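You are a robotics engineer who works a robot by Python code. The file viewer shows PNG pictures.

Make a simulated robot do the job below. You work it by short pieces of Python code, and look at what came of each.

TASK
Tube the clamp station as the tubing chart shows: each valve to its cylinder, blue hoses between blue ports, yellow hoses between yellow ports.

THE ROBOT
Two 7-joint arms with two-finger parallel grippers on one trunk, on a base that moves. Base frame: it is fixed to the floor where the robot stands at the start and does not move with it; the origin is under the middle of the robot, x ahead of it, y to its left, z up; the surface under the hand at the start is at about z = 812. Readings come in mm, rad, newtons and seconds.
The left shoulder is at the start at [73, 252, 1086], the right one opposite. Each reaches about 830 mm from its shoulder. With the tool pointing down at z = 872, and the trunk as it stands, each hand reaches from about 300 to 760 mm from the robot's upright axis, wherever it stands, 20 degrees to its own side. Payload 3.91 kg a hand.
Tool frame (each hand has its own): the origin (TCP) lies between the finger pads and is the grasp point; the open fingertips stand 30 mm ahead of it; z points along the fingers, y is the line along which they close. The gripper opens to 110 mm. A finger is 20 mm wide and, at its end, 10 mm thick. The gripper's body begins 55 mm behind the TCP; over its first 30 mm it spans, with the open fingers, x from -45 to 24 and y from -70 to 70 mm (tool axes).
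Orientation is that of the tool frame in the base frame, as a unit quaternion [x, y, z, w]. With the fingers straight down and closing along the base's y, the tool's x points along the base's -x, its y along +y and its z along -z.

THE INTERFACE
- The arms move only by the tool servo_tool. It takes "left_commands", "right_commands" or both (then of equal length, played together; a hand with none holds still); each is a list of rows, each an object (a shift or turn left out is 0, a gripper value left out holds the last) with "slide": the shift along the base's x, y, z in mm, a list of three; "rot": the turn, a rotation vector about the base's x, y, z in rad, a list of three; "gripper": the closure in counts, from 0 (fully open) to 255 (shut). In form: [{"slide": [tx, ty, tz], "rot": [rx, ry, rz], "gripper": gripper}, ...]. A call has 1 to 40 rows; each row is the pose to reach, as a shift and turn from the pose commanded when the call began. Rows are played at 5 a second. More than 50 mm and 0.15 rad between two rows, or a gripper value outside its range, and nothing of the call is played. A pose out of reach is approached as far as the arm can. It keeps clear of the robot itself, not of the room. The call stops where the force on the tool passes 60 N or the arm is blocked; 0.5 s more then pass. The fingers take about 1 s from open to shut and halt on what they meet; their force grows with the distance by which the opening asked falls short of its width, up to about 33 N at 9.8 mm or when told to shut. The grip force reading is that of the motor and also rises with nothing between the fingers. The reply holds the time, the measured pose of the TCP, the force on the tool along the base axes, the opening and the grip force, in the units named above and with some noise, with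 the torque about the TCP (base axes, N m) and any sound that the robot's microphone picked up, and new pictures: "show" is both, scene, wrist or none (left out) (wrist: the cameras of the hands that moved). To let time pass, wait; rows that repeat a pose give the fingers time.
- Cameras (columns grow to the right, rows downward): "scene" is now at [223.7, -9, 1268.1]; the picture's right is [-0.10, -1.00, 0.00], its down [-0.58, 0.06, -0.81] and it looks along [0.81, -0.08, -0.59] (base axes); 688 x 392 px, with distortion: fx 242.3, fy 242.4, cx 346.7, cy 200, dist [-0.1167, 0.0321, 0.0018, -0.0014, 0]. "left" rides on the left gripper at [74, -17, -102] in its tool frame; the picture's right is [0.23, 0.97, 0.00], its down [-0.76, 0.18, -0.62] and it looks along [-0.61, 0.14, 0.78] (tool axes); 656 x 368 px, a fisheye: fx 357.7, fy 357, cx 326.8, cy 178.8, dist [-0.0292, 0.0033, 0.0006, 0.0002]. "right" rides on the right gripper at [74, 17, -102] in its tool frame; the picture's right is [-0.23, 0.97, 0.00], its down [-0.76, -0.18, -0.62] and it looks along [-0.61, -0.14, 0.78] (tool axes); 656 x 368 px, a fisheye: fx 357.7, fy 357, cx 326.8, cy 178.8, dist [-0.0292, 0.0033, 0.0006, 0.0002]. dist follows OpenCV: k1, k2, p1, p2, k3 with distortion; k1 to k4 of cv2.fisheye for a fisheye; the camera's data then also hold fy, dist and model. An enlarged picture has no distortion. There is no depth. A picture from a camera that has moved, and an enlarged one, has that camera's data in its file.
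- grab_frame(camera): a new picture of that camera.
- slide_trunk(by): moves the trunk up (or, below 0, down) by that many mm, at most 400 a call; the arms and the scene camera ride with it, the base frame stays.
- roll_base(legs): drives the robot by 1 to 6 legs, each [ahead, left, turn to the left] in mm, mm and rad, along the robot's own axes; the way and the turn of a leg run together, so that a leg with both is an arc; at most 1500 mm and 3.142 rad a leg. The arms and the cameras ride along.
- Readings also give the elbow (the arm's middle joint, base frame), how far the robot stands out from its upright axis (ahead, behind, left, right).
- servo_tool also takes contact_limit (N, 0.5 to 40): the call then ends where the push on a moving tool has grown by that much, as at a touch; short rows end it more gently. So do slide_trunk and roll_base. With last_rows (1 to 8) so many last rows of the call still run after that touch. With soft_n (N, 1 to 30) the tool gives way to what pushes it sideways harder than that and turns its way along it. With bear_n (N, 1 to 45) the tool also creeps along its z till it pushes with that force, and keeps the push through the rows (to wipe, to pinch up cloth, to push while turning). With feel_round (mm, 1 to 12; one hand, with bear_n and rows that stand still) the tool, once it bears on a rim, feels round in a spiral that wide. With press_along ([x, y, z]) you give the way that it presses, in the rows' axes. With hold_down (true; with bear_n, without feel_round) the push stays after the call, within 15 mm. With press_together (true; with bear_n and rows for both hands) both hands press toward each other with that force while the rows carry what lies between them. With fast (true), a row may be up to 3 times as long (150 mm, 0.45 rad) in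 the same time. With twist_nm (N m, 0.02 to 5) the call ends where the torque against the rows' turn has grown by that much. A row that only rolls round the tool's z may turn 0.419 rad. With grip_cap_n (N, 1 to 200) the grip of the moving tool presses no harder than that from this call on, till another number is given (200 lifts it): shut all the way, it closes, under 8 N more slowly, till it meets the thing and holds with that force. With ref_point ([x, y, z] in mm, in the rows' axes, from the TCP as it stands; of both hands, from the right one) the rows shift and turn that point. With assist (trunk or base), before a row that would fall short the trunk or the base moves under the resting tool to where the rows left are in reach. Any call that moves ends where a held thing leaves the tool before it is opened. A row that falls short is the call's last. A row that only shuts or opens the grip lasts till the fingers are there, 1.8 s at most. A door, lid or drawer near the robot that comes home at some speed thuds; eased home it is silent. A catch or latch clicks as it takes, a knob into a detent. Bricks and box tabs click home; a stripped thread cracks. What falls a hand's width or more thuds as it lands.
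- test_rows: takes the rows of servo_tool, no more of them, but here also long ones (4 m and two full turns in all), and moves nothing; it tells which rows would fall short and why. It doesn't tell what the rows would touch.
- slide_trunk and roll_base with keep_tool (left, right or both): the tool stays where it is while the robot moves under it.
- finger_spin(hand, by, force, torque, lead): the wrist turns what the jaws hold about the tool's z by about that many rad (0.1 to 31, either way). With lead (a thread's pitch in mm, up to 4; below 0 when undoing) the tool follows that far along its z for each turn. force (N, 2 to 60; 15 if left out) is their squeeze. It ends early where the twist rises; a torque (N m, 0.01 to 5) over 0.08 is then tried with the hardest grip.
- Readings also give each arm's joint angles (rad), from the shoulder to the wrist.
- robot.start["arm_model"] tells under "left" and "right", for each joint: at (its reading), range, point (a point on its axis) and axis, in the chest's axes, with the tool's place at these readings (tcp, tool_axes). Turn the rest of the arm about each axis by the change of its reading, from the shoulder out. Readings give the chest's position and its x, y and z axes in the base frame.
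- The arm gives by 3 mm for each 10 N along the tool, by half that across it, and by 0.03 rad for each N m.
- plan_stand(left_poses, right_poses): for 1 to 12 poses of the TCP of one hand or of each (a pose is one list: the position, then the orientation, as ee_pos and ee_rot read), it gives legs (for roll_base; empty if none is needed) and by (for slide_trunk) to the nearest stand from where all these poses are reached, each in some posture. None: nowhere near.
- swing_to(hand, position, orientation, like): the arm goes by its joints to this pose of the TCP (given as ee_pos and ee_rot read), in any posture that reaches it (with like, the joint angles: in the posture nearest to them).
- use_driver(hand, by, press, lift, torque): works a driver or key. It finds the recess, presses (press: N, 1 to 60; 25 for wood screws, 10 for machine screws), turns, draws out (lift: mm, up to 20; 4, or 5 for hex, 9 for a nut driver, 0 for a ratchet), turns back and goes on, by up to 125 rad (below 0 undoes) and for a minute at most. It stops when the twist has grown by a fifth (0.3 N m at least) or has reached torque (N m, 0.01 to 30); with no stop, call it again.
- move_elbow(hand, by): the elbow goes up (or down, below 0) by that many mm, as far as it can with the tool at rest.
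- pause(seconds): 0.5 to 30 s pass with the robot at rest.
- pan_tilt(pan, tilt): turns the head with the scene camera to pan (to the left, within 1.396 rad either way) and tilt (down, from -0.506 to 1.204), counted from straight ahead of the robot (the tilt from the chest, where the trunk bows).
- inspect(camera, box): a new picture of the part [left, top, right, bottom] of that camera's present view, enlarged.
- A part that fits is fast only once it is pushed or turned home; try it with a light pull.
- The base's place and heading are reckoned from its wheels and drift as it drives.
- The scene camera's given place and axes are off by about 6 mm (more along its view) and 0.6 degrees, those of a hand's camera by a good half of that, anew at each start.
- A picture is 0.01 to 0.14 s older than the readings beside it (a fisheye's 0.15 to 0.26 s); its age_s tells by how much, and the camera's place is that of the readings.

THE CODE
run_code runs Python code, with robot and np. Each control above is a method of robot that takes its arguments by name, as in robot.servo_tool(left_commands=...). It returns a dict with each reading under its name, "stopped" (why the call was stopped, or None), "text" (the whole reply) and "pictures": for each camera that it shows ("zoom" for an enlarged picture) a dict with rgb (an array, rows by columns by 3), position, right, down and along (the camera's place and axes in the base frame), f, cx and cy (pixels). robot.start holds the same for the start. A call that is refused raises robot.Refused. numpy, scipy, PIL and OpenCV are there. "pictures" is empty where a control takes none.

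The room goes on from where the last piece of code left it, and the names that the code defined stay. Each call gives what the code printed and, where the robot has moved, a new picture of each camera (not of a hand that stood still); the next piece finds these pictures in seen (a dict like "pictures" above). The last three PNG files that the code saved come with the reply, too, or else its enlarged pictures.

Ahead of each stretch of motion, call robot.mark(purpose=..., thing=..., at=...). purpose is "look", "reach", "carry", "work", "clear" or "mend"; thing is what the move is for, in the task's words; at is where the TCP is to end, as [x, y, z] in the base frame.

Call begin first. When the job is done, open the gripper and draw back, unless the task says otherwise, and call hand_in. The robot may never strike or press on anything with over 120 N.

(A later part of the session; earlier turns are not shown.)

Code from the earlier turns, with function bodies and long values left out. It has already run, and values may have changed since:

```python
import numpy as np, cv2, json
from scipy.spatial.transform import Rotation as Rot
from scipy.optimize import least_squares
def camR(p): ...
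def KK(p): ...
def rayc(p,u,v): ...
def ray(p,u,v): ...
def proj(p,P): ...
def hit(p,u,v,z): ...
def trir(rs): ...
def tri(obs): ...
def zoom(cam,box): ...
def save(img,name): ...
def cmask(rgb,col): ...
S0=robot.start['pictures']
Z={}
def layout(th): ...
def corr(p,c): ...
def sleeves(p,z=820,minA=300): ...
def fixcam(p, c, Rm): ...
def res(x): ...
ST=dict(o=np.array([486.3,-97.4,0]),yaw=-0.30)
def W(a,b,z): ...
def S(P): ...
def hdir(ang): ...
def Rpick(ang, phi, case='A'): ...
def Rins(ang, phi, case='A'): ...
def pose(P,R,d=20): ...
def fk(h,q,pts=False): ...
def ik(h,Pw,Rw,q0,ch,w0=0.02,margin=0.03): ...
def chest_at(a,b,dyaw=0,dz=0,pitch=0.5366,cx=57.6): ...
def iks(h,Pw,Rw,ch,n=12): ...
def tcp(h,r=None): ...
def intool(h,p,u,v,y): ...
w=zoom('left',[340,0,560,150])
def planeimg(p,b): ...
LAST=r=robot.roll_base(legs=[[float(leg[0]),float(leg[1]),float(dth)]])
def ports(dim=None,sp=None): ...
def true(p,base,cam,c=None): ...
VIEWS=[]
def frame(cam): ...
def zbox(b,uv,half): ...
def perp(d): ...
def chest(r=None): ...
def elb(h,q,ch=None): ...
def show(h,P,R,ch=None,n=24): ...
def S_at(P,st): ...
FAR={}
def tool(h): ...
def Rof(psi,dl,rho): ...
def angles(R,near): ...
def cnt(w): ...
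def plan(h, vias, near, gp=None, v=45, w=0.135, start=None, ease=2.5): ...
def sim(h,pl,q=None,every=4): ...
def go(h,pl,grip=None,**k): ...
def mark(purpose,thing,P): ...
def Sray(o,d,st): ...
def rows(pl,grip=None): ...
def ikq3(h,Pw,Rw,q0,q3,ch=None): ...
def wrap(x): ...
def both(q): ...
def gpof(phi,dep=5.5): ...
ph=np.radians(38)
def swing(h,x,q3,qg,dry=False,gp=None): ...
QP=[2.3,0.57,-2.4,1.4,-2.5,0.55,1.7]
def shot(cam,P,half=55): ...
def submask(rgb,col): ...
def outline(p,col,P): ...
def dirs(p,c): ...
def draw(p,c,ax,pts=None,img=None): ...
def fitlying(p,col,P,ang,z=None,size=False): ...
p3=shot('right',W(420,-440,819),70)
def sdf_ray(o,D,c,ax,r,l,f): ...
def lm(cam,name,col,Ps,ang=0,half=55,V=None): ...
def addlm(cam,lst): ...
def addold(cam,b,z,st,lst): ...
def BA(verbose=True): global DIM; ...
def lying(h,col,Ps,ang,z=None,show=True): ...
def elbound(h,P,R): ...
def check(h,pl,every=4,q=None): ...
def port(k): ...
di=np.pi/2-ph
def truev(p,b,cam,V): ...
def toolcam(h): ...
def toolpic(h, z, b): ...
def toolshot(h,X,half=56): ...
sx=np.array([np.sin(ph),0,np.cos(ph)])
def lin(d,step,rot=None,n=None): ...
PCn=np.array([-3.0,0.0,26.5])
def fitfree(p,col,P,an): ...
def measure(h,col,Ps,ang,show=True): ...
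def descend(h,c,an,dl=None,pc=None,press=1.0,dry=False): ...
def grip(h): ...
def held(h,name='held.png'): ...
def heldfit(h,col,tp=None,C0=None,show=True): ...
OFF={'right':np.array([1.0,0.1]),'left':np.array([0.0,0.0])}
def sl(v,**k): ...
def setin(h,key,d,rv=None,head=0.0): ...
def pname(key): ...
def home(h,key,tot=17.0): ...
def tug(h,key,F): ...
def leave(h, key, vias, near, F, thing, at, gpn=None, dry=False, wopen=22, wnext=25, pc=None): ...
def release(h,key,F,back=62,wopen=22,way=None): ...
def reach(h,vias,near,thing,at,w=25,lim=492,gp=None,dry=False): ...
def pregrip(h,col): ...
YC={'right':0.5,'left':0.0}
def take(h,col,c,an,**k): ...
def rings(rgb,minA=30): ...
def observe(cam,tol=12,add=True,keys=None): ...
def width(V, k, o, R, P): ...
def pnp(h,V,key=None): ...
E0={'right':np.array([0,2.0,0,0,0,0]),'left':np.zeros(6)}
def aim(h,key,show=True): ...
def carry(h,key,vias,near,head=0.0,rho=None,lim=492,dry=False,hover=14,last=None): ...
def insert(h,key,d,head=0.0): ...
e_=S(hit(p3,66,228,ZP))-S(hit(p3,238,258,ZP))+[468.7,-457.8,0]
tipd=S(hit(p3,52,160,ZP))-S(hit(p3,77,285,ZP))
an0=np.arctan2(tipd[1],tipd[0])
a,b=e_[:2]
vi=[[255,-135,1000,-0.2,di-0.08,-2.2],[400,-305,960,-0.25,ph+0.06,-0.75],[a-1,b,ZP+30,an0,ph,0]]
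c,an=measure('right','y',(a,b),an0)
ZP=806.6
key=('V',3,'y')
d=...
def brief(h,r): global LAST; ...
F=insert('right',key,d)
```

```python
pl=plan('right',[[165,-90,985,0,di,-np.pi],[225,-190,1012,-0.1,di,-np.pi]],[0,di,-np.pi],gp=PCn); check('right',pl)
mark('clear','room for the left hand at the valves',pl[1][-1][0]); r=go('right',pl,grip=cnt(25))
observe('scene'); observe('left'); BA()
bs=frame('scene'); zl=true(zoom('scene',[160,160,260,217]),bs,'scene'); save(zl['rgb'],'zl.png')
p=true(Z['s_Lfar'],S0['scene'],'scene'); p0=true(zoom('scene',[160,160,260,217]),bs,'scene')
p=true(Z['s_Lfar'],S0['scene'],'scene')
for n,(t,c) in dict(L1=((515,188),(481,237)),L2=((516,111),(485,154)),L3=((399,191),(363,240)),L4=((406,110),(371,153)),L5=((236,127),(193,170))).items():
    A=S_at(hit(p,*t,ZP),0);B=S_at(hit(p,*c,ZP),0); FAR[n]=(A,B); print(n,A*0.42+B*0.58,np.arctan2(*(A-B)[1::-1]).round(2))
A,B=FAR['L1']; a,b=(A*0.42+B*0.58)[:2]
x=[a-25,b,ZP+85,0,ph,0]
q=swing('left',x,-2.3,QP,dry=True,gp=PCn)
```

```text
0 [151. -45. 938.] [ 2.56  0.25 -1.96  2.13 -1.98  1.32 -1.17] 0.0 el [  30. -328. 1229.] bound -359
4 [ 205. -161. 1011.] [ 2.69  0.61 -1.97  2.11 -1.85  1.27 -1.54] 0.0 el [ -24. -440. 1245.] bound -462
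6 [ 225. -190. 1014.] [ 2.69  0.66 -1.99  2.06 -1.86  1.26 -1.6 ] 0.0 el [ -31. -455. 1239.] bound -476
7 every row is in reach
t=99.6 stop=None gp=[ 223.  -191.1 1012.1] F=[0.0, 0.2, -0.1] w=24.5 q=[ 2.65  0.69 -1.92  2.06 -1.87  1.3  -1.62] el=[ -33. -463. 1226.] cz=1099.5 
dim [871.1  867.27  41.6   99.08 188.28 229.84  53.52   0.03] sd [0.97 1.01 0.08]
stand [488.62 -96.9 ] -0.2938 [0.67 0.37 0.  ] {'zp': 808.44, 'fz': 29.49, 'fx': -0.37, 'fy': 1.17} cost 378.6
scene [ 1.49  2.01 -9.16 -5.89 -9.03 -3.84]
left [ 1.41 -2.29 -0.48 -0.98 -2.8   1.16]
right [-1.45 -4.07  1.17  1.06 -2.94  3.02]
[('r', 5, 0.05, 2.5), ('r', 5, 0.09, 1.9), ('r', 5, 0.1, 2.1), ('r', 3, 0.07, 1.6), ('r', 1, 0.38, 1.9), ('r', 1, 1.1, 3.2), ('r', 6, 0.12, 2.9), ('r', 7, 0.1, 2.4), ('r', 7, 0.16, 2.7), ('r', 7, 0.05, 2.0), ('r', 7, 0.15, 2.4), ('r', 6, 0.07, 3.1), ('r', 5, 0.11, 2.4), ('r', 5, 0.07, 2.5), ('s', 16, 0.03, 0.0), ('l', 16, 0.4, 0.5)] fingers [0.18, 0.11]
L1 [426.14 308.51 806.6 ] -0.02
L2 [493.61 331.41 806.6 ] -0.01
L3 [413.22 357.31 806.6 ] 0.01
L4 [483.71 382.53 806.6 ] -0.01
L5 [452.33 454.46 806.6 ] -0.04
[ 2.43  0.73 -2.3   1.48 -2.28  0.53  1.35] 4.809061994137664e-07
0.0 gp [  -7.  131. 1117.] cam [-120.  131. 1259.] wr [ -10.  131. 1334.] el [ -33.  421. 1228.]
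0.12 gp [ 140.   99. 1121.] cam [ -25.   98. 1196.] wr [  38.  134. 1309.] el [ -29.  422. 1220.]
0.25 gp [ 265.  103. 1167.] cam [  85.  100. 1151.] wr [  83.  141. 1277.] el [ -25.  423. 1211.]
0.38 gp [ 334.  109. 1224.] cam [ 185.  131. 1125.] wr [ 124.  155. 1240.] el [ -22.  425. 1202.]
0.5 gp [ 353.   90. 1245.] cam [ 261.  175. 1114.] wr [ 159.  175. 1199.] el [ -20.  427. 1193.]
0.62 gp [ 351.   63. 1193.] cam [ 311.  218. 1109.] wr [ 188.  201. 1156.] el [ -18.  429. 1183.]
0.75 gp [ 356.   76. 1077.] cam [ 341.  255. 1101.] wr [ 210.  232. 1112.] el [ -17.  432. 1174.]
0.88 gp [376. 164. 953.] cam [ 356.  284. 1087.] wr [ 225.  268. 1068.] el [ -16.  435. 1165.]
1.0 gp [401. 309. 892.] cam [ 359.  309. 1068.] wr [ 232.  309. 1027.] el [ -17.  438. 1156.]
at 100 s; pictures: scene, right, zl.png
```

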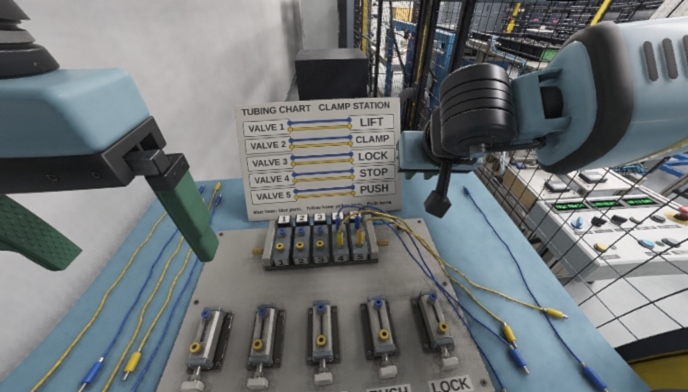

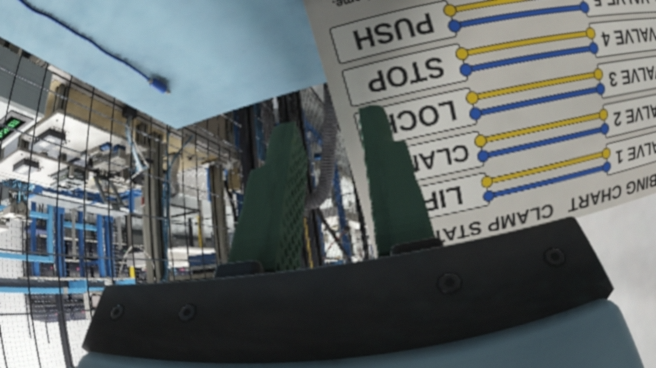

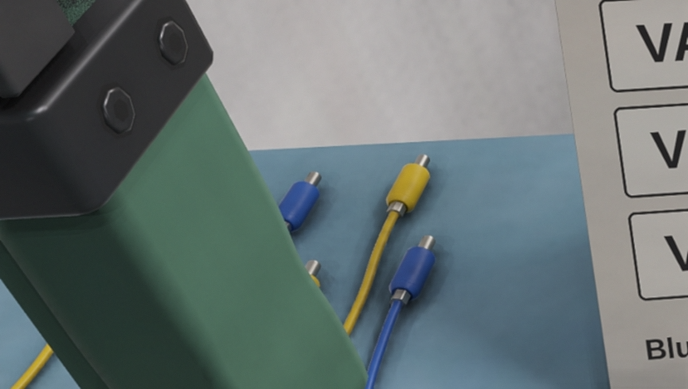

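```python
VIEWS[:]=[V for V in VIEWS if len(V['obs'])>=3]
def handpts(w=110):
    p=[[x,s*(w/2+y),z] for x in (-10,10) for s in (-1,1) for y,z in ((0,30),(10,30),(16,10))]
    p+=[[x,y,z] for x in (-45,24) for y in (-70,70) for z in (-55,-100)]+[[94,0,-90],[118,0,-121],[74,0,-102]]
    return np.array(p,float)
def chartgap(P,R,w=110):
    X=np.array([S(P+R@p) for p in handpts(w)]); u=np.array([468-330,1068-805.]); L=np.linalg.norm(u); u/=L
    q=np.c_[X[:,0]-330,X[:,2]-805]; t=q@u; nrm=q@[-u[1],u[0]]
    return np.sqrt(np.maximum(nrm,0)**2+np.maximum(t-L,0)**2+np.maximum(np.abs(X[:,1])-212,0)**2).min()
def swinggap(h,q,w=110):
    ch=chest(); q0=np.array(LAST[h+'_joint angles']); g=[]
    for t in np.linspace(0,1,41):
        T,RR=fk(h,q0+(q-q0)*t); g.append(chartgap(ch[1]@T+ch[0],ch[1]@RR,w))
    return round(min(g))
for x in ([401,308,892,0,ph,0],[370,308,900,0,ph,0],[350,300,900,0,ph,0],[335,295,900,0.0,ph+0.1,0]):
    R=Rof(*x[3:]); q,e=ikq3('left',W(*x[:3])-R@PCn,R,QP,-2.4); print(x,q,elb('left',q).round(),swinggap('left',q))
```

```text
[401, 308, 892, 0, np.float64(0.6632251157578453), 0] [ 2.49  0.69 -2.4   1.48 -2.29  0.48  1.43] [ -14.  429. 1170.] 0
[370, 308, 900, 0, np.float64(0.6632251157578453), 0] [ 2.54  0.77 -2.4   1.64 -2.37  0.56  1.48] [ -34.  450. 1177.] 14
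[350, 300, 900, 0, np.float64(0.6632251157578453), 0] [ 2.56  0.81 -2.4   1.73 -2.43  0.62  1.54] [ -42.  458. 1178.] 31
[335, 295, 900, 0.0, np.float64(0.7632251157578452), 0] [ 2.6   0.8  -2.4   1.75 -2.21  0.64  1.37] [ -44.  457. 1188.] 37
at 100 s; pictures: none, as the robot has not moved
```

```python
for x in ([330,265,930,0.25,ph,0],[330,280,920,0.3,ph,0],[345,290,920,0.3,ph+0.1,0],[310,250,940,0.25,ph+0.1,0],[330,280,930,0.3,ph+0.1,0.6],[340,290,930,0.3,ph+0.15,1.0],[300,240,960,0.2,ph+0.15,1.0]):
  for q3 in (-2.3,-2.45):
    R=Rof(*x[3:]); q,e=ikq3('left',W(*x[:3])-R@PCn,R,QP,q3); print(np.round(x,2),q,elb('left',q).round(),swinggap('left',q))
```

```text
[330.   265.   930.     0.25   0.66   0.  ] [ 2.58  0.7  -2.3   1.83 -2.34  0.99  1.74] [ -23.  429. 1196.] 38
[330.   265.   930.     0.25   0.66   0.  ] [ 2.68  0.62 -2.45  1.83 -2.32  0.91  1.84] [ -22.  410. 1223.] 38
[330.   280.   920.     0.3    0.66   0.  ] [ 2.56  0.71 -2.3   1.82 -2.36  1.02  1.77] [ -23.  432. 1188.] 32
[330.   280.   920.     0.3    0.66   0.  ] [ 2.65  0.64 -2.45  1.82 -2.34  0.94  1.87] [ -21.  414. 1215.] 32
[345.   290.   920.     0.3    0.76   0.  ] [ 2.57  0.69 -2.3   1.7  -2.16  0.94  1.6 ] [ -20.  427. 1193.] 26
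[345.   290.   920.     0.3    0.76   0.  ] [ 2.66  0.62 -2.45  1.7  -2.12  0.85  1.67] [ -19.  409. 1218.] 25
[310.   250.   940.     0.25   0.76   0.  ] [ 2.65  0.68 -2.3   1.86 -2.16  1.01  1.66] [ -28.  424. 1214.] 60
[310.   250.   940.     0.25   0.76   0.  ] [ 2.75  0.6  -2.45  1.86 -2.12  0.91  1.74] [ -29.  404. 1242.] 60
[330.   280.   930.     0.3    0.76   0.6 ] [ 2.6   0.69 -2.3   1.76 -2.16  0.98  1.03] [ -24.  427. 1202.] 46
[330.   280.   930.     0.3    0.76   0.6 ] [ 2.7   0.62 -2.45  1.76 -2.12  0.89  1.11] [ -24.  409. 1228.] 46
[340.   290.   930.     0.3    0.81   1.  ] [ 2.6   0.69 -2.3   1.69 -2.05  0.94  0.52] [ -23.  425. 1202.] 51
[340.   290.   930.     0.3    0.81   1.  ] [ 2.69  0.61 -2.45  1.69 -2.    0.85  0.59] [ -22.  408. 1227.] 50
[300.   240.   960.     0.2    0.81   1.  ] [ 2.72  0.68 -2.3   1.87 -2.03  0.98  0.56] [ -36.  423. 1230.] 88
[300.   240.   960.     0.2    0.81   1.  ] [ 2.81  0.59 -2.45  1.87 -1.99  0.87  0.63] [ -39.  403. 1258.] 88
at 100 s; pictures: none, as the robot has not moved
```

```python
a,b=425,307
mark('reach','blue hose for valve 1, far plug',W(a,b,ZP)-Rof(0,ph,0)@PCn)
r=swing('left',[330,280,930,0.3,ph+0.1,0.6],-2.45,QP,gp=PCn)
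vi=[[395,298,885,0.12,ph+0.03,0.2],[a-2,b,ZP+30,-0.02,ph,0]]
reach('left',vi,[0.3,ph,0.6],'blue hose for valve 1, far plug',W(a,b,ZP)-Rof(0,ph,0)@PCn,w=24,lim=466)
c,an=measure('left','b',(a,b),0.0)
```

```text
t=106.7 stop=None gp=[330.8 279.1 929. ] F=[-0.1, -0.3, -0.8] w=110.3 q=[ 2.64  0.65 -2.38  1.76 -2.15  0.93  1.07] el=[ -22.  419. 1217.] cz=1102.2 
rows 7 bound 466 every row is in reach
t=108.6 stop=None gp=[422.2 308.1 837.2] F=[-0.5, -0.3, -0.7] w=24.1 q=[ 2.17  0.73 -2.06  1.32 -2.33  0.52  1.21] el=[  -5.  434. 1091.] cz=1098.2 
plug [424.51 308.39 809.62] ang -0.007 err 0.051 | on table [425.7  308.09 806.6 ] [ 6.42 26.8   1.65]
at 109 s; pictures: scene, left, plug.png
```

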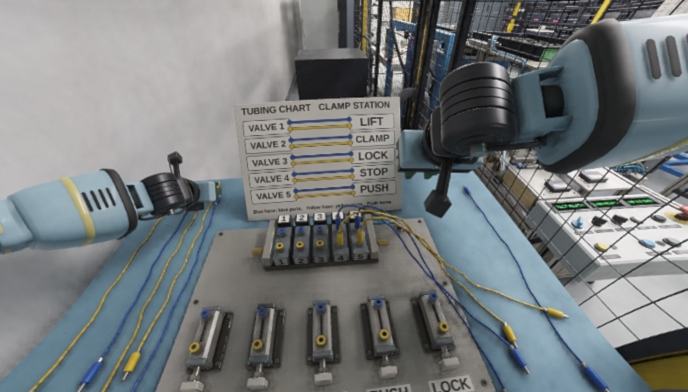

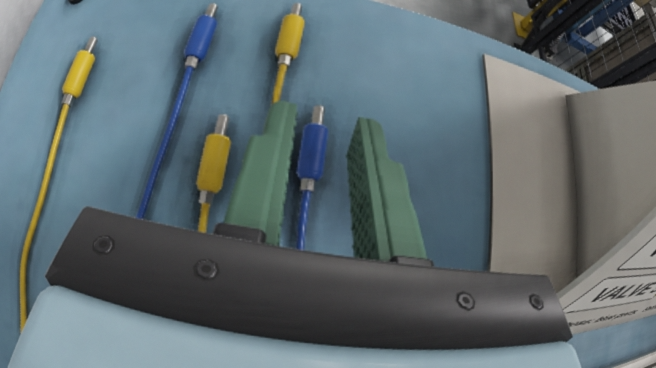

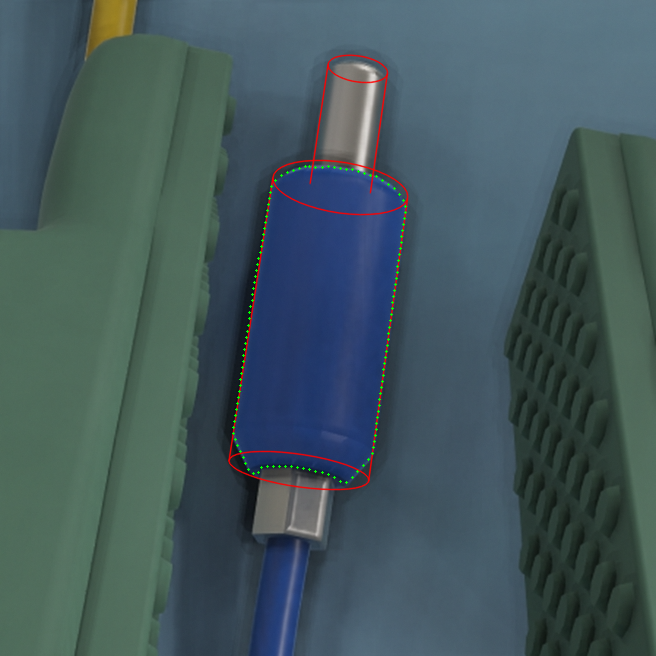

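```python
b_=frame('left'); tb=true(b_,b_,'left'); print('yellow hose',S(hit(tb,277,95,802.5)),S(hit(tb,280,80,803)))
pz=shot('left',W(425,307,ZP),58); tpz=dict(pz); oc,Rc=toolcam('left'); tpz['position']=oc; tpz['right'],tpz['down'],tpz['along']=(Rc@camR(tb).T@camR(pz)).T
for X,uv in (((9.63,-13.2,29.5),(232,57)),((9.63,13.2,29.5),(574,129)),((-10.37,13.2,29.5),(505,350))): print(proj(tpz,X),uv)
yl=true(Z['s_Lfar'],S0['scene'],'scene'); print([S_at(hit(yl,*uv,802.5),0) for uv in ((470,175),(455,205),(440,235),(420,265))])
```

```text
yellow hose [455.84 331.51 802.5 ] [465.06 331.52 803.  ]
[231.12  52.86] (232, 57)
[579.37 125.66] (574, 129)
[509.68 339.81] (505, 350)
[array([463.5 , 334.52, 802.5 ]), array([437.45, 331.86, 802.5 ]), array([412.55, 329.33, 802.5 ]), array([388.29, 328.97, 802.5 ])]
at 109 s; pictures: 463_zoom.png
```

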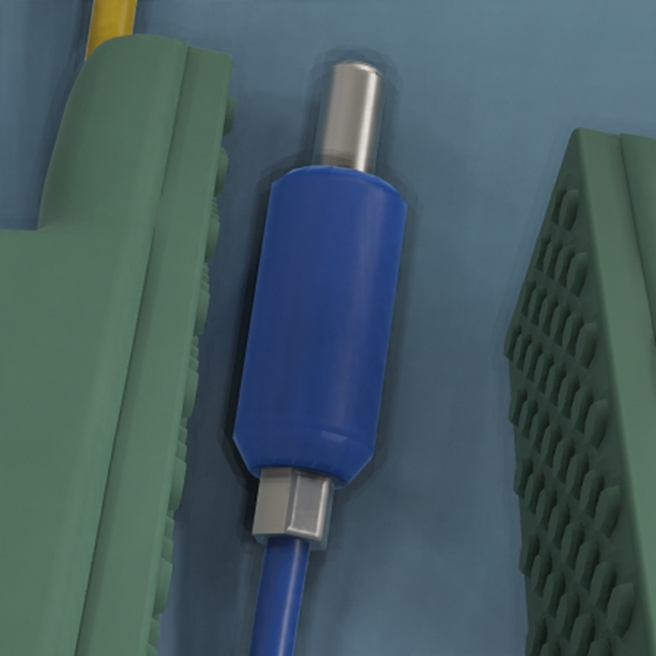

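```python
sm=submask(pz['rgb'],'b'); print(sm[300,228:262:2],sm[300,385:405:2])
TH={'b':0.31,'y':0.33}
def outline(p,col,P):
    m=(cv2.GaussianBlur(submask(p['rgb'],col),(0,0),1.0)>TH[col]).astype(np.uint8)
    sc=p['f']/np.linalg.norm(P-p['position']); k=int(5.5*sc)|1
    m=cv2.morphologyEx(m,cv2.MORPH_CLOSE,np.ones((3,3),np.uint8))
    cs,_=cv2.findContours(m,cv2.RETR_EXTERNAL,cv2.CHAIN_APPROX_NONE); m=cv2.drawContours(m.copy(),[c for c in cs if cv2.contourArea(c)<900*sc*sc],-1,1,-1)
    mo=cv2.morphologyEx(m,cv2.MORPH_OPEN,cv2.getStructuringElement(cv2.MORPH_ELLIPSE,(k,k)))
    n,lab,st,ce=cv2.connectedComponentsWithStats(mo); uv=proj(p,P)
    i=min([j for j in range(1,n) if st[j,4]>40*sc*sc],key=lambda j:np.linalg.norm(ce[j]-uv))
    mm=cv2.dilate((lab==i).astype(np.uint8),np.ones((int(1.5*sc)|1,)*2,np.uint8))&m
    c=max(cv2.findContours(mm,cv2.RETR_EXTERNAL,cv2.CHAIN_APPROX_NONE)[0],key=len)[:,0].astype(float)
    d=c-ce[i]; c=c+0.5*d/np.linalg.norm(d,axis=1)[:,None]
    return c[::max(1,len(c)//120)],ce[i]
for t in (0.31,0.35,0.39): TH['b']=t; c,an=measure('left','b',(a,b),0.0)
```

```text
[0.2  0.21 0.2  0.21 0.22 0.21 0.22 0.2  0.21 0.2  0.19 0.21 0.34 0.34 0.39 0.41 0.42] [0.44 0.43 0.42 0.39 0.34 0.2  0.12 0.14 0.12 0.11]
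plug [424.51 308.39 809.61] ang -0.006 err 0.054 | on table [425.67 308.09 806.6 ] [ 6.41 26.98  1.82]
plug [425.35 308.13 807.35] ang -0.006 err 0.039 | on table [425.69 308.06 806.6 ] [ 6.31 26.61  1.43]
plug [426.45 307.8  804.35] ang -0.005 err 0.048 | on table [425.66 308.03 806.6 ] [ 6.16 26.58  1.38]
at 109 s; pictures: plug.png
```

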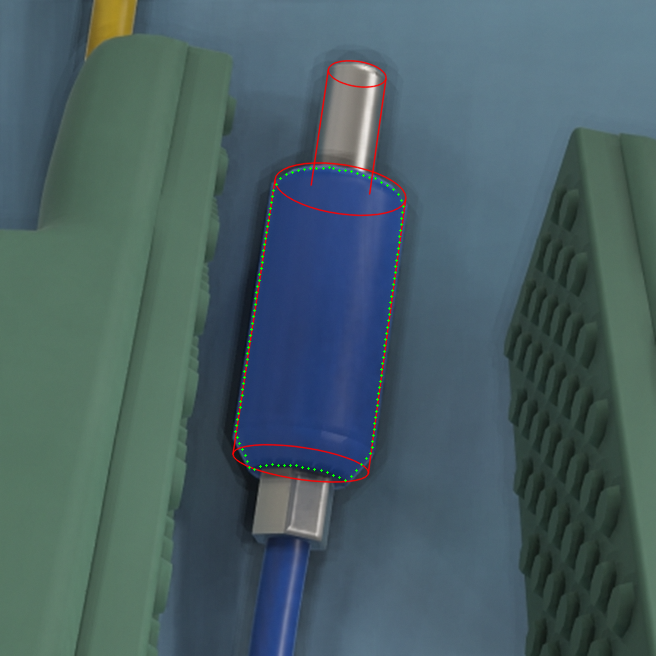

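```python
def descend(h,c,an,dl=None,press=2.2,w=None,side=0.0):
    dl=ph if dl is None else dl; pc=PCn
    P0,R0=tool(h); R1=Rpick(an,dl); g0=P0+R0@pc; c=np.array(c,float)+hdir(an+np.pi/2)*side+hdir(an)*0.0; c[2]=0.25*c[2]+0.75*ZP-press
    rv=Rot.from_matrix(R1@R0.T).as_rotvec(); d=c-g0; out=[]; H=-d[2]
    n=max(2,int(np.ceil((H-7)/8)),int(np.ceil(np.linalg.norm(rv)/0.1))+1); hs=list(np.linspace(H,7,n+1)[1:])+[3.5,1.2,0,0]
    for hh in hs:
        t=min(1,(H-hh)/max(H-15,1e-3)); R=Rot.from_rotvec(rv*t).as_matrix()@R0
        out.append((g0+np.r_[d[:2]*t,hh-H]-R@pc,R))
    print('descend',S(ST['o']+d),'rot',rv.round(3))
    return go(h,((P0,R0),out),grip=None if w is None else cnt(w))
def inhand(h,col,fit=True):
    # along-axis and sideways place of the sleeve, with its depth set by the table
    tp=toolshot(h,PCn+sx*4); c0,ce=outline(tp,col,PCn); D=dirs(tp,c0); Y=np.array([0,1.,0])
    s_=least_squares(lambda x:sdf_ray(tp['position'],D,PCn+sx*x[0]+Y*x[1],sx*np.cos(x[2])+Y*np.sin(x[2]),x[3],x[4],1.6),[0,0,0,6.25,27],loss='soft_l1',f_scale=0.1,x_scale=[1,1,.1,1,1])
    print('in hand: along,side,yaw,r,l',s_.x,'err',np.median(np.abs(s_.fun)).round(3)); return s_.x
def take(h,col,c,an,**k):
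    r=descend(h,c,an,**k); Fz=r[h+'_force'][2]
    if Fz<1.0: r=go(h,[sl([0,0,-2])]*3); Fz=r[h+'_force'][2]
    x=inhand(h,col)
    if Fz>10 or Fz<1.0 or abs(x[4]-27)>0.7: raise SystemExit('check the depth')
    r=go(h,[sl([0,0,max(0,Fz-2)/2.5],gripper=255)]*(3 if Fz>3 else 1))
    C=PCn+sx*x[0]; C[1]=YC[h]; tp=toolshot(h,PCn+sx*4); save(draw(tp,C,sx),'held.png')
    if not 10.5<r[h+'_grip_width']<12.6: raise SystemExit('odd grip width')
    return C
TH['b']=0.33; c,an=measure('left','b',(a,b),0.0,show=False)
PC=take('left','b',c,an,w=20,side=-1.2)
```

```text
plug [424.85 308.29 808.7 ] ang -0.007 err 0.053 | on table [425.69 308.08 806.6 ] [ 6.37 26.79  1.63]
descend [  2.6   -1.04 -32.25] rot [ 0.   -0.    0.01]
t=110.2 stop=None gp=[424.7 305.9 807.7] F=[-1.1, 1.3, 4.3] w=20.2 q=[ 2.09  0.7  -2.02  1.26 -2.42  0.5   1.26] el=[   3.  426. 1071.] cz=1097.8 
in hand: along,side,yaw,r,l [ 0.25 -2.3  -0.    6.32 26.6 ] err 0.053
t=111.2 stop=None gp=[425.7 306.4 807.1] F=[0.3, 1.2, 3.9] w=11.3 q=[ 2.09  0.7  -2.02  1.26 -2.41  0.5   1.26] el=[   3.  426. 1071.] cz=1097.8
at 111 s; pictures: scene, left, held.png
```

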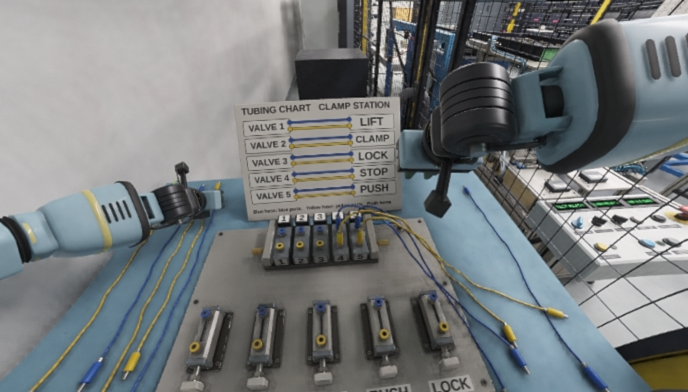

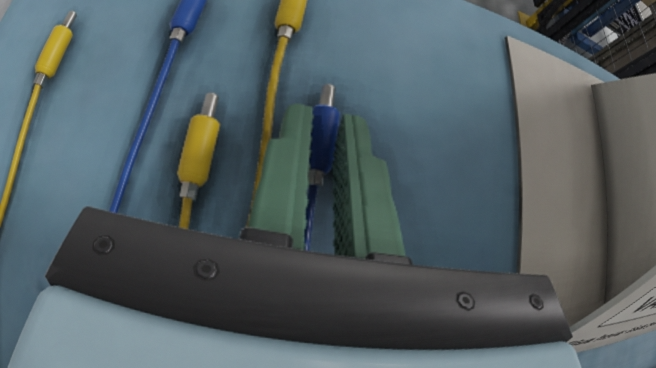

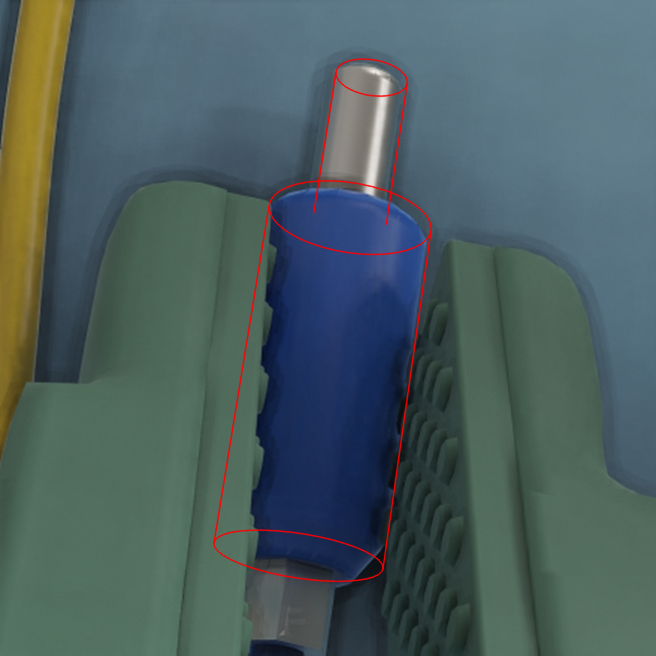

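```python
YC['left']=-0.25; PC[1]=-0.25; OFF['left']=np.array([0.4,0.0]); OFF['right']=np.array([0.75,0.15]); key=('V',0,'b')
d=carry('left',key,[[392,282,890,0.3,ph+0.05,0.6],[295,200,950,0.3,ph+0.15,1.9]],[0,ph,0],lim=468)
```

```text
rows 28 bound 449 every row is in reach
t=117.2 stop=None gp=[231.1  83.1 909.5] F=[-0.4, -0.3, -1.2] w=11.3 q=[ 2.55  0.44 -2.13  2.01 -2.08  1.1  -1.39] el=[  19.  353. 1213.] cz=1101.5 
pnp e [ 1.21  1.45 -1.87 -0.09  0.3  -0.71] rms 0.27 {'V2b': 4.241, 'V1b': 4.205, 'V0b': 4.203}
tip-port [-0.42  0.77 14.29] axis [-0. -3.]
at 117 s; pictures: scene, left, aim.png
```

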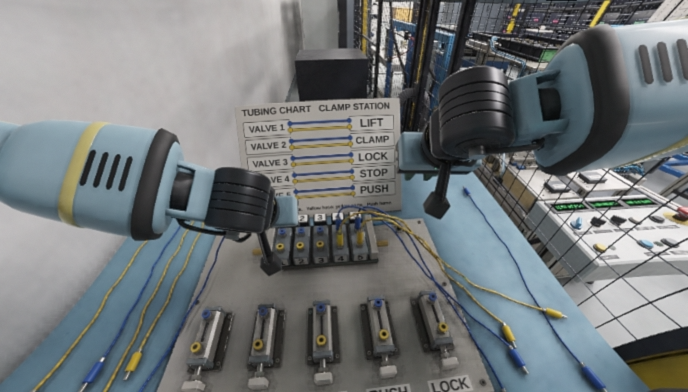

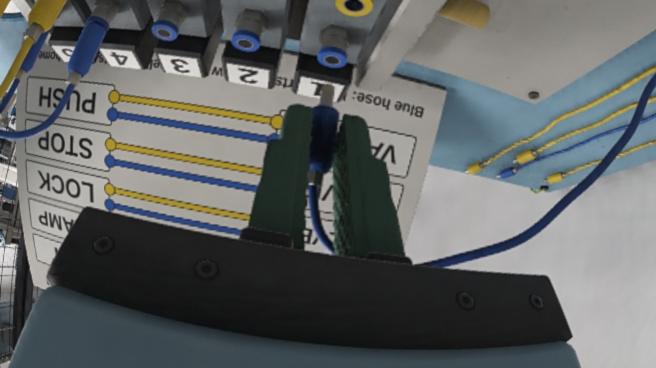

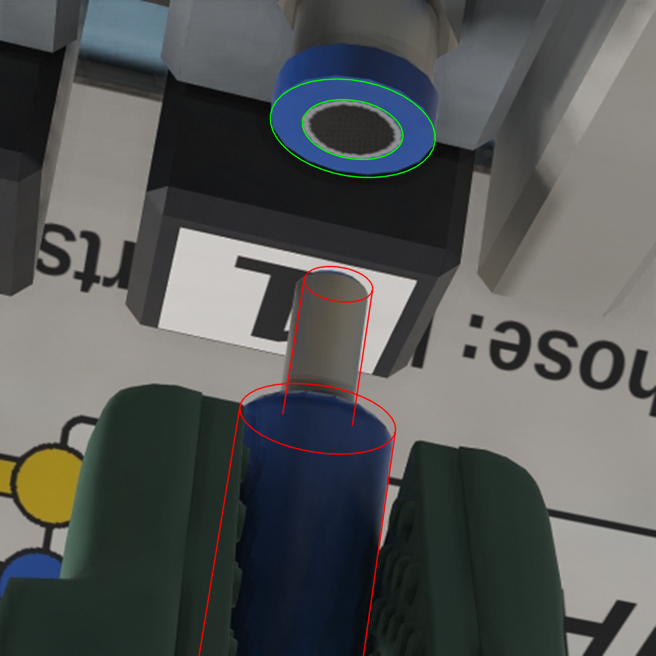

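```python
YC['left']=-0.55; PC[1]=-0.55; d,_=aim('left',key,show=False)
F=insert('left',key,d)
release('left',key,F)
```

```text
pnp e [ 1.22  1.45 -1.88 -0.09  0.28 -0.68] rms 0.28 {'V2b': 4.246, 'V1b': 4.211, 'V0b': 4.203}
tip-port [-0.42  0.47 14.3 ] axis [-0. -3.]
t=119.3 stop=None gp=[232.2  84.2 891.2] F=[2.3, 0.7, 1.6] w=11.3 q=[ 2.51  0.43 -2.14  2.   -2.13  1.1  -1.35] el=[  24.  350. 1201.] cz=1101.5 
pnp e [-0.1   1.6  -1.96  0.54 -1.32  0.97] rms 0.34 {'V2y': 4.207, 'V2b': 4.243, 'V1y': 4.196, 'V1b': 4.226, 'V0y': 4.189}
tip-port [ 1.01  0.12 -3.71] axis [6. 2.]
t=121.0 stop=None gp=[229.8  82.2 882.1] F=[0.8, 3.5, 17.1] w=11.3 q=[ 2.48  0.42 -2.15  2.   -2.18  1.11 -1.32] el=[  25.  348. 1193.] cz=1101.1 ['heard: snap']
pnp e [ 1.03  2.27  0.57  1.25 -0.2   0.6 ] rms 0.46 {'V2y': 4.207, 'V2b': 4.284, 'V1y': 4.187, 'V1b': 4.23, 'V0y': 4.191}
tip-port [  1.19  -0.06 -12.99] axis [19.  3.]
pushed: depth 13.0 F 17.1 snap True
t=121.9 stop=None gp=[231.   82.2 882.2] F=[4.7, -1.1, -3.8] w=11.3 q=[ 2.48  0.43 -2.14  2.   -2.15  1.1  -1.34] el=[  23.  348. 1193.] cz=1101.8 
pnp e [ 1.22  1.64 -0.26 -0.32 -0.14  1.42] rms 0.2 {'V2y': 4.215, 'V2b': 4.284, 'V1y': 4.194, 'V1b': 4.224, 'V0y': 4.188}
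tip-port [  1.14  -0.13 -13.17] axis [5. 1.]
pulled: depth 13.2 F [4.7, -1.1, -3.8]
t=123.8 stop=None gp=[192.5  81.3 930.2] F=[-0.3, 1.0, 0.7] w=22.1 q=[ 2.61  0.47 -2.09  2.15 -2.05  1.17 -1.33] el=[   7.  359. 1229.] cz=1100.9
at 124 s; pictures: scene, left, aim.png
```

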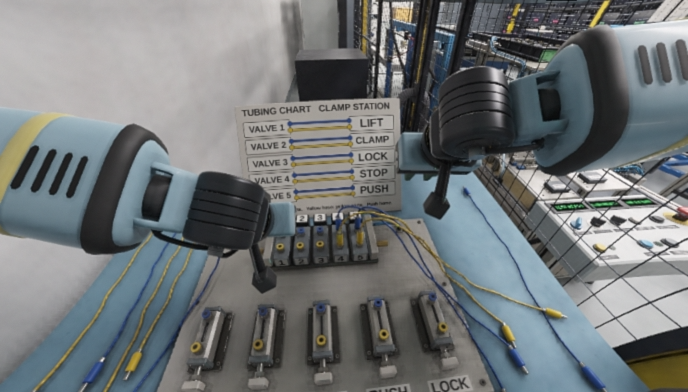

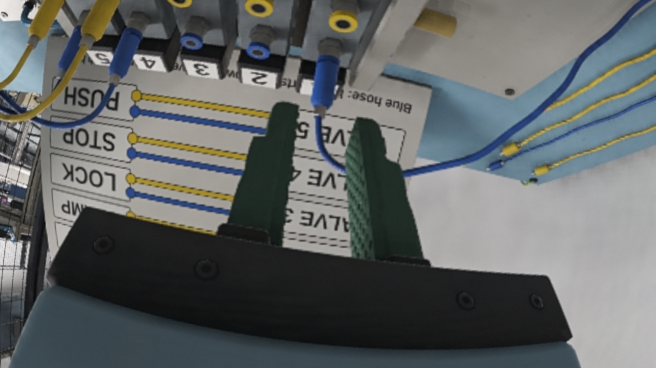

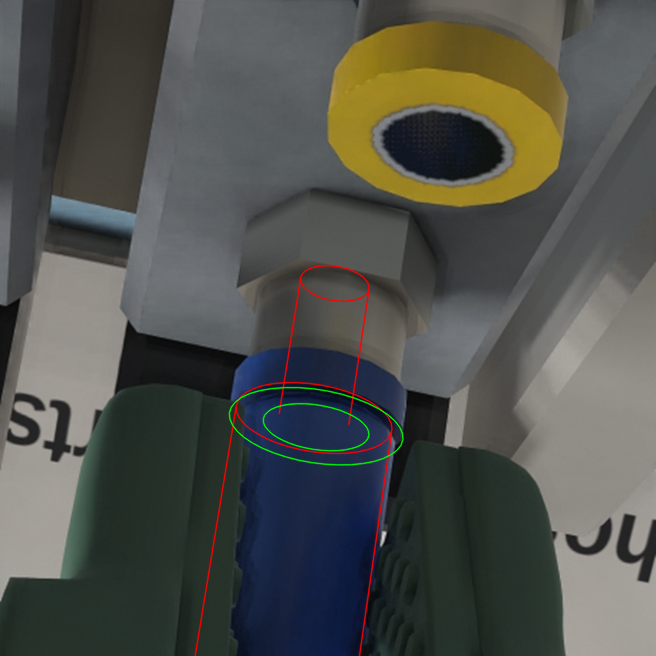

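```python
OFF['left']=np.array([1.15,-0.1]); E0['left']=np.array([1.0,1.6,-0.8,0,0,0])
wt=true(w,S0['left'],'left')
f0=S_at(hit(wt,337,0,0),0); o,d_=ray(wt,372,0); o_=S_at(o,0); d_=S_at(o+d_,0)-o_; t=(f0[1]-o_[1])/d_[1]; top=o_+t*d_; print(f0,top,S_at(hit(wt,384,0,top[2]),0))
a,b=452,454
vi=[[262,160,990,0.25,di-0.08,2.2],[415,325,940,0.35,ph+0.06,0.75],[448,415,870,0.17,ph,0.2],[a-1,b,ZP+26,-0.0,ph,0]]
try: reach('left',vi,[0,di,np.pi],'',0,dry=True)
except SystemExit: pass
```

```text
[-515.72  544.39    0.  ] [-515.7   544.39  109.19] [-522.58  556.15  109.19]
rows 28 bound 453 every row is in reach
0 [194.  82. 932.] [ 2.61  0.47 -2.09  2.14 -2.04  1.18 -1.32] 0.0 el [   5.  358. 1227.] bound 396
4 [218. 110. 966.] [ 2.61  0.52 -2.03  2.07 -1.99  1.27 -0.99] 0.0 el [  -2.  373. 1228.] bound 402
8 [252. 148. 989.] [ 2.59  0.58 -1.98  1.98 -1.99  1.33 -0.63] 0.0 el [  -7.  389. 1219.] bound 412
12 [297. 195. 987.] [ 2.51  0.64 -1.95  1.84 -2.07  1.31 -0.26] 0.0 el [  -8.  407. 1195.] bound 426
16 [354. 248. 972.] [ 2.4   0.67 -1.9   1.64 -2.15  1.22  0.08] 0.0 el [  -4.  416. 1163.] bound 431
20 [407. 310. 947.] [ 2.27  0.69 -1.84  1.4  -2.22  1.08  0.43] 0.0 el [   0.  421. 1129.] bound 433
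24 [446. 402. 882.] [ 2.06  0.77 -1.74  1.13 -2.23  0.69  0.68] 0.0 el [ -13.  441. 1075.] bound 450
27 [451. 455. 833.] [ 1.88  0.77 -1.57  0.83 -1.69  0.45  0.13] 0.0 el [ -19.  442. 1035.] bound 449
28 every row is in reach
at 124 s; pictures: scene
```

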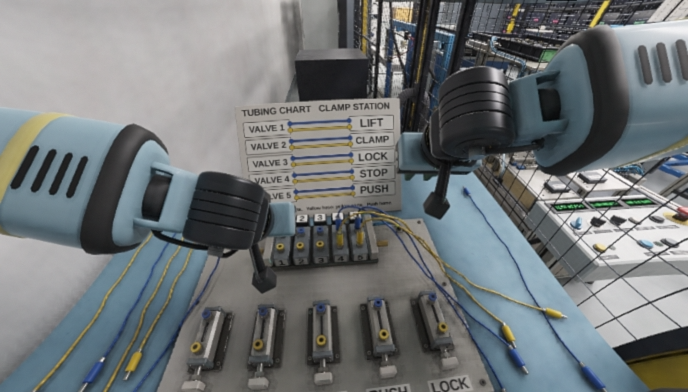

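```python
print('chart gap',min(chartgap(*x,24) for x in plan('left',vi,[0,di,np.pi],gp=PCn)[1]))
reach('left',vi,[0,di,np.pi],'yellow hose for valve 1, far plug',W(a,b,ZP)-Rof(0,ph,0)@PCn,w=24,lim=466)
c,an=measure('left','y',(a,b),-0.04)
if abs(an-ST['yaw'])<0.1 and np.linalg.norm(S(c)[:2]-[a,b])<8:
    PC=take('left','y',c,an); key=('V',0,'y')
    d=carry('left',key,[[432,385,885,0.28,ph+0.03,0.45],[335,275,962,0.35,ph+0.1,1.3],[225,170,987,0.25,ph+0.19,2.35]],[0,ph,0],lim=466)
```

```text
chart gap 46.50837409182105
rows 28 bound 453 every row is in reach
t=129.9 stop=None gp=[449.9 456.8 833.1] F=[-0.6, 0.0, 0.7] w=23.6 q=[ 1.9   0.78 -1.61  0.84 -1.67  0.44  0.14] el=[ -20.  444. 1039.] cz=1102.0 
plug [450.65 457.09 810.04] ang -0.021 err 0.064 | on table [452.02 456.76 806.6 ] [ 6.43 27.19  2.04]
descend [  0.79   0.28 -27.79] rot [ 0.    0.   -0.02]
t=131.3 stop=None gp=[451.2 456.4 807.3] F=[-2.4, 0.2, 3.6] w=23.5 q=[ 1.83  0.74 -1.56  0.76 -1.59  0.4   0.01] el=[ -13.  433. 1022.] cz=1102.1 
in hand: along,side,yaw,r,l [ 1.1   0.09  0.01  6.34 26.78] err 0.059
t=132.3 stop=None gp=[450.3 456.7 808.2] F=[-1.2, 1.5, 4.5] w=11.5 q=[ 1.84  0.74 -1.56  0.76 -1.59  0.41  0.01] el=[ -15.  436. 1023.] cz=1102.0 
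rows 28 bound 458 every row is in reach
t=138.4 stop=None gp=[189.9  80.6 909.8] F=[0.0, -0.1, -1.0] w=11.5 q=[ 2.54  0.46 -2.09  2.15 -2.11  1.2  -1.3 ] el=[  13.  358. 1209.] cz=1101.2 
pnp e [ 1.58  1.22 -0.63  0.13  3.2  -6.28] rms 0.57 {'V2y': 4.22, 'V2b': 4.25, 'V1y': 4.202, 'V1b': 4.229, 'V0y': 4.214}
tip-port [ 1.   -1.08 13.12] axis [2. 1.]
at 138 s; pictures: scene, left, plug.png, held.png, aim.png
```

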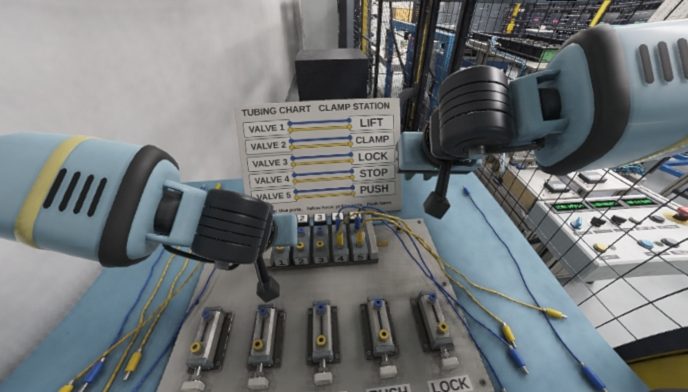

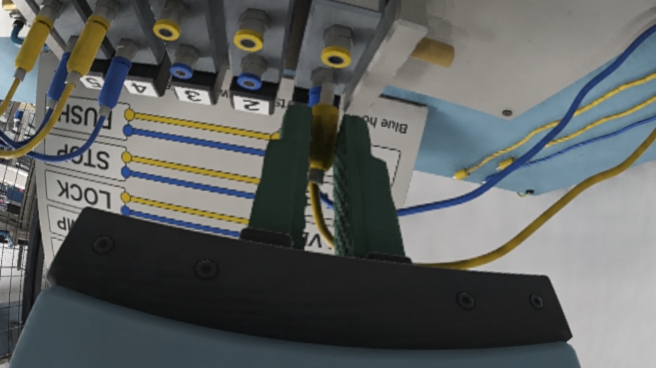

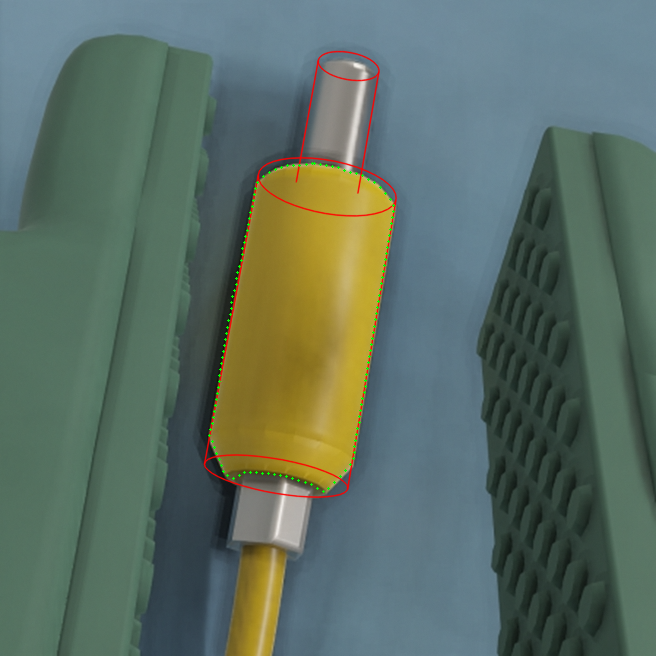

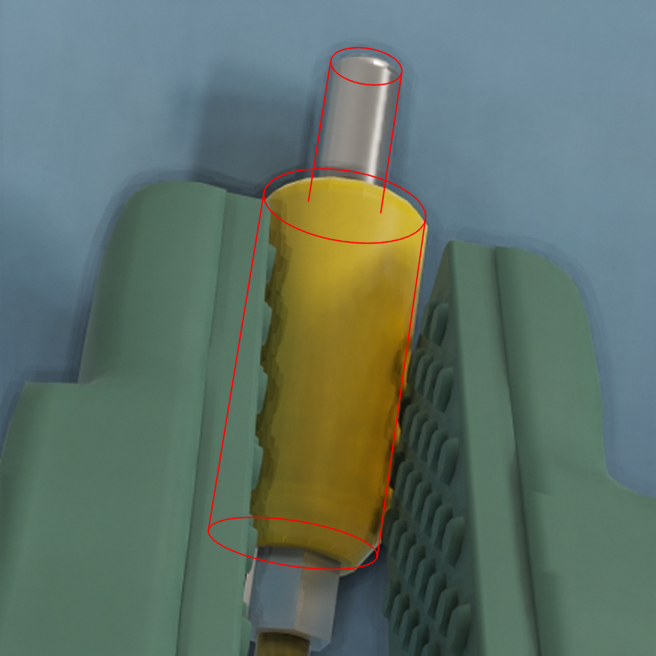

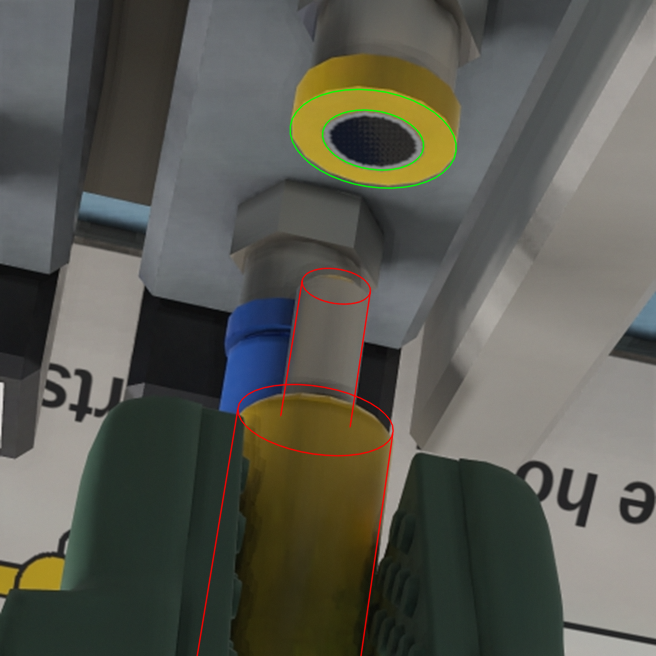

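```python
d,_=aim('left',key,show=False)
F=insert('left',key,d)
release('left',key,F)
save(zoom('scene',[0,230,230,392])['rgb'],'sc.png')
```

```text
pnp e [ 1.58  1.22 -0.63  0.13  3.2  -6.24] rms 0.58 {'V2y': 4.22, 'V2b': 4.257, 'V1y': 4.203, 'V1b': 4.228, 'V0y': 4.221}
tip-port [ 1.   -1.08 13.12] axis [2. 1.]
t=140.3 stop=None gp=[189.6  82.4 892.1] F=[-1.4, -0.6, 2.8] w=11.5 q=[ 2.52  0.45 -2.12  2.15 -2.17  1.18 -1.26] el=[  19.  354. 1202.] cz=1101.1 
pnp e [ 1.27  3.6  -0.2  -0.18  0.2   0.48] rms 0.23 {'V2y': 4.227, 'V2b': 4.294, 'V1y': 4.203, 'V1b': 4.228}
tip-port [ 1.75  0.61 -2.25] axis [3. 6.]
t=141.7 stop=None gp=[191.1  82.  883. ] F=[-1.9, 0.9, 16.3] w=11.5 q=[ 2.49  0.45 -2.13  2.15 -2.22  1.19 -1.24] el=[  23.  354. 1196.] cz=1102.1 ['heard: snap']
pnp e [ 1.55  1.59 -1.5   2.71  0.27  0.65] rms 0.71 {'V2y': 4.242, 'V2b': 4.316, 'V1y': 4.206, 'V1b': 4.268}
tip-port [  1.71  -0.08 -13.45] axis [15.  5.]
pushed: depth 13.4 F 16.3 snap True
t=142.6 stop=None gp=[190.2  81.9 882.5] F=[-2.0, -2.0, -2.3] w=11.5 q=[ 2.49  0.45 -2.13  2.14 -2.19  1.18 -1.26] el=[  20.  356. 1197.] cz=1103.1 
pnp e [ 1.63  1.85 -0.82 -1.84  0.12  0.14] rms 0.48 {'V2y': 4.23, 'V2b': 4.305, 'V1y': 4.2, 'V1b': 4.252}
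tip-port [  1.31   0.06 -13.2 ] axis [-0.  4.]
pulled: depth 13.2 F [-2.0, -2.0, -2.3]
t=144.4 stop=None gp=[151.7  83.9 931.4] F=[-0.6, 1.4, 0.4] w=22.2 q=[ 2.62  0.48 -2.06  2.28 -2.05  1.25 -1.24] el=[   4.  360. 1232.] cz=1100.9
at 144 s; pictures: scene, left, aim.png, sc.png
```

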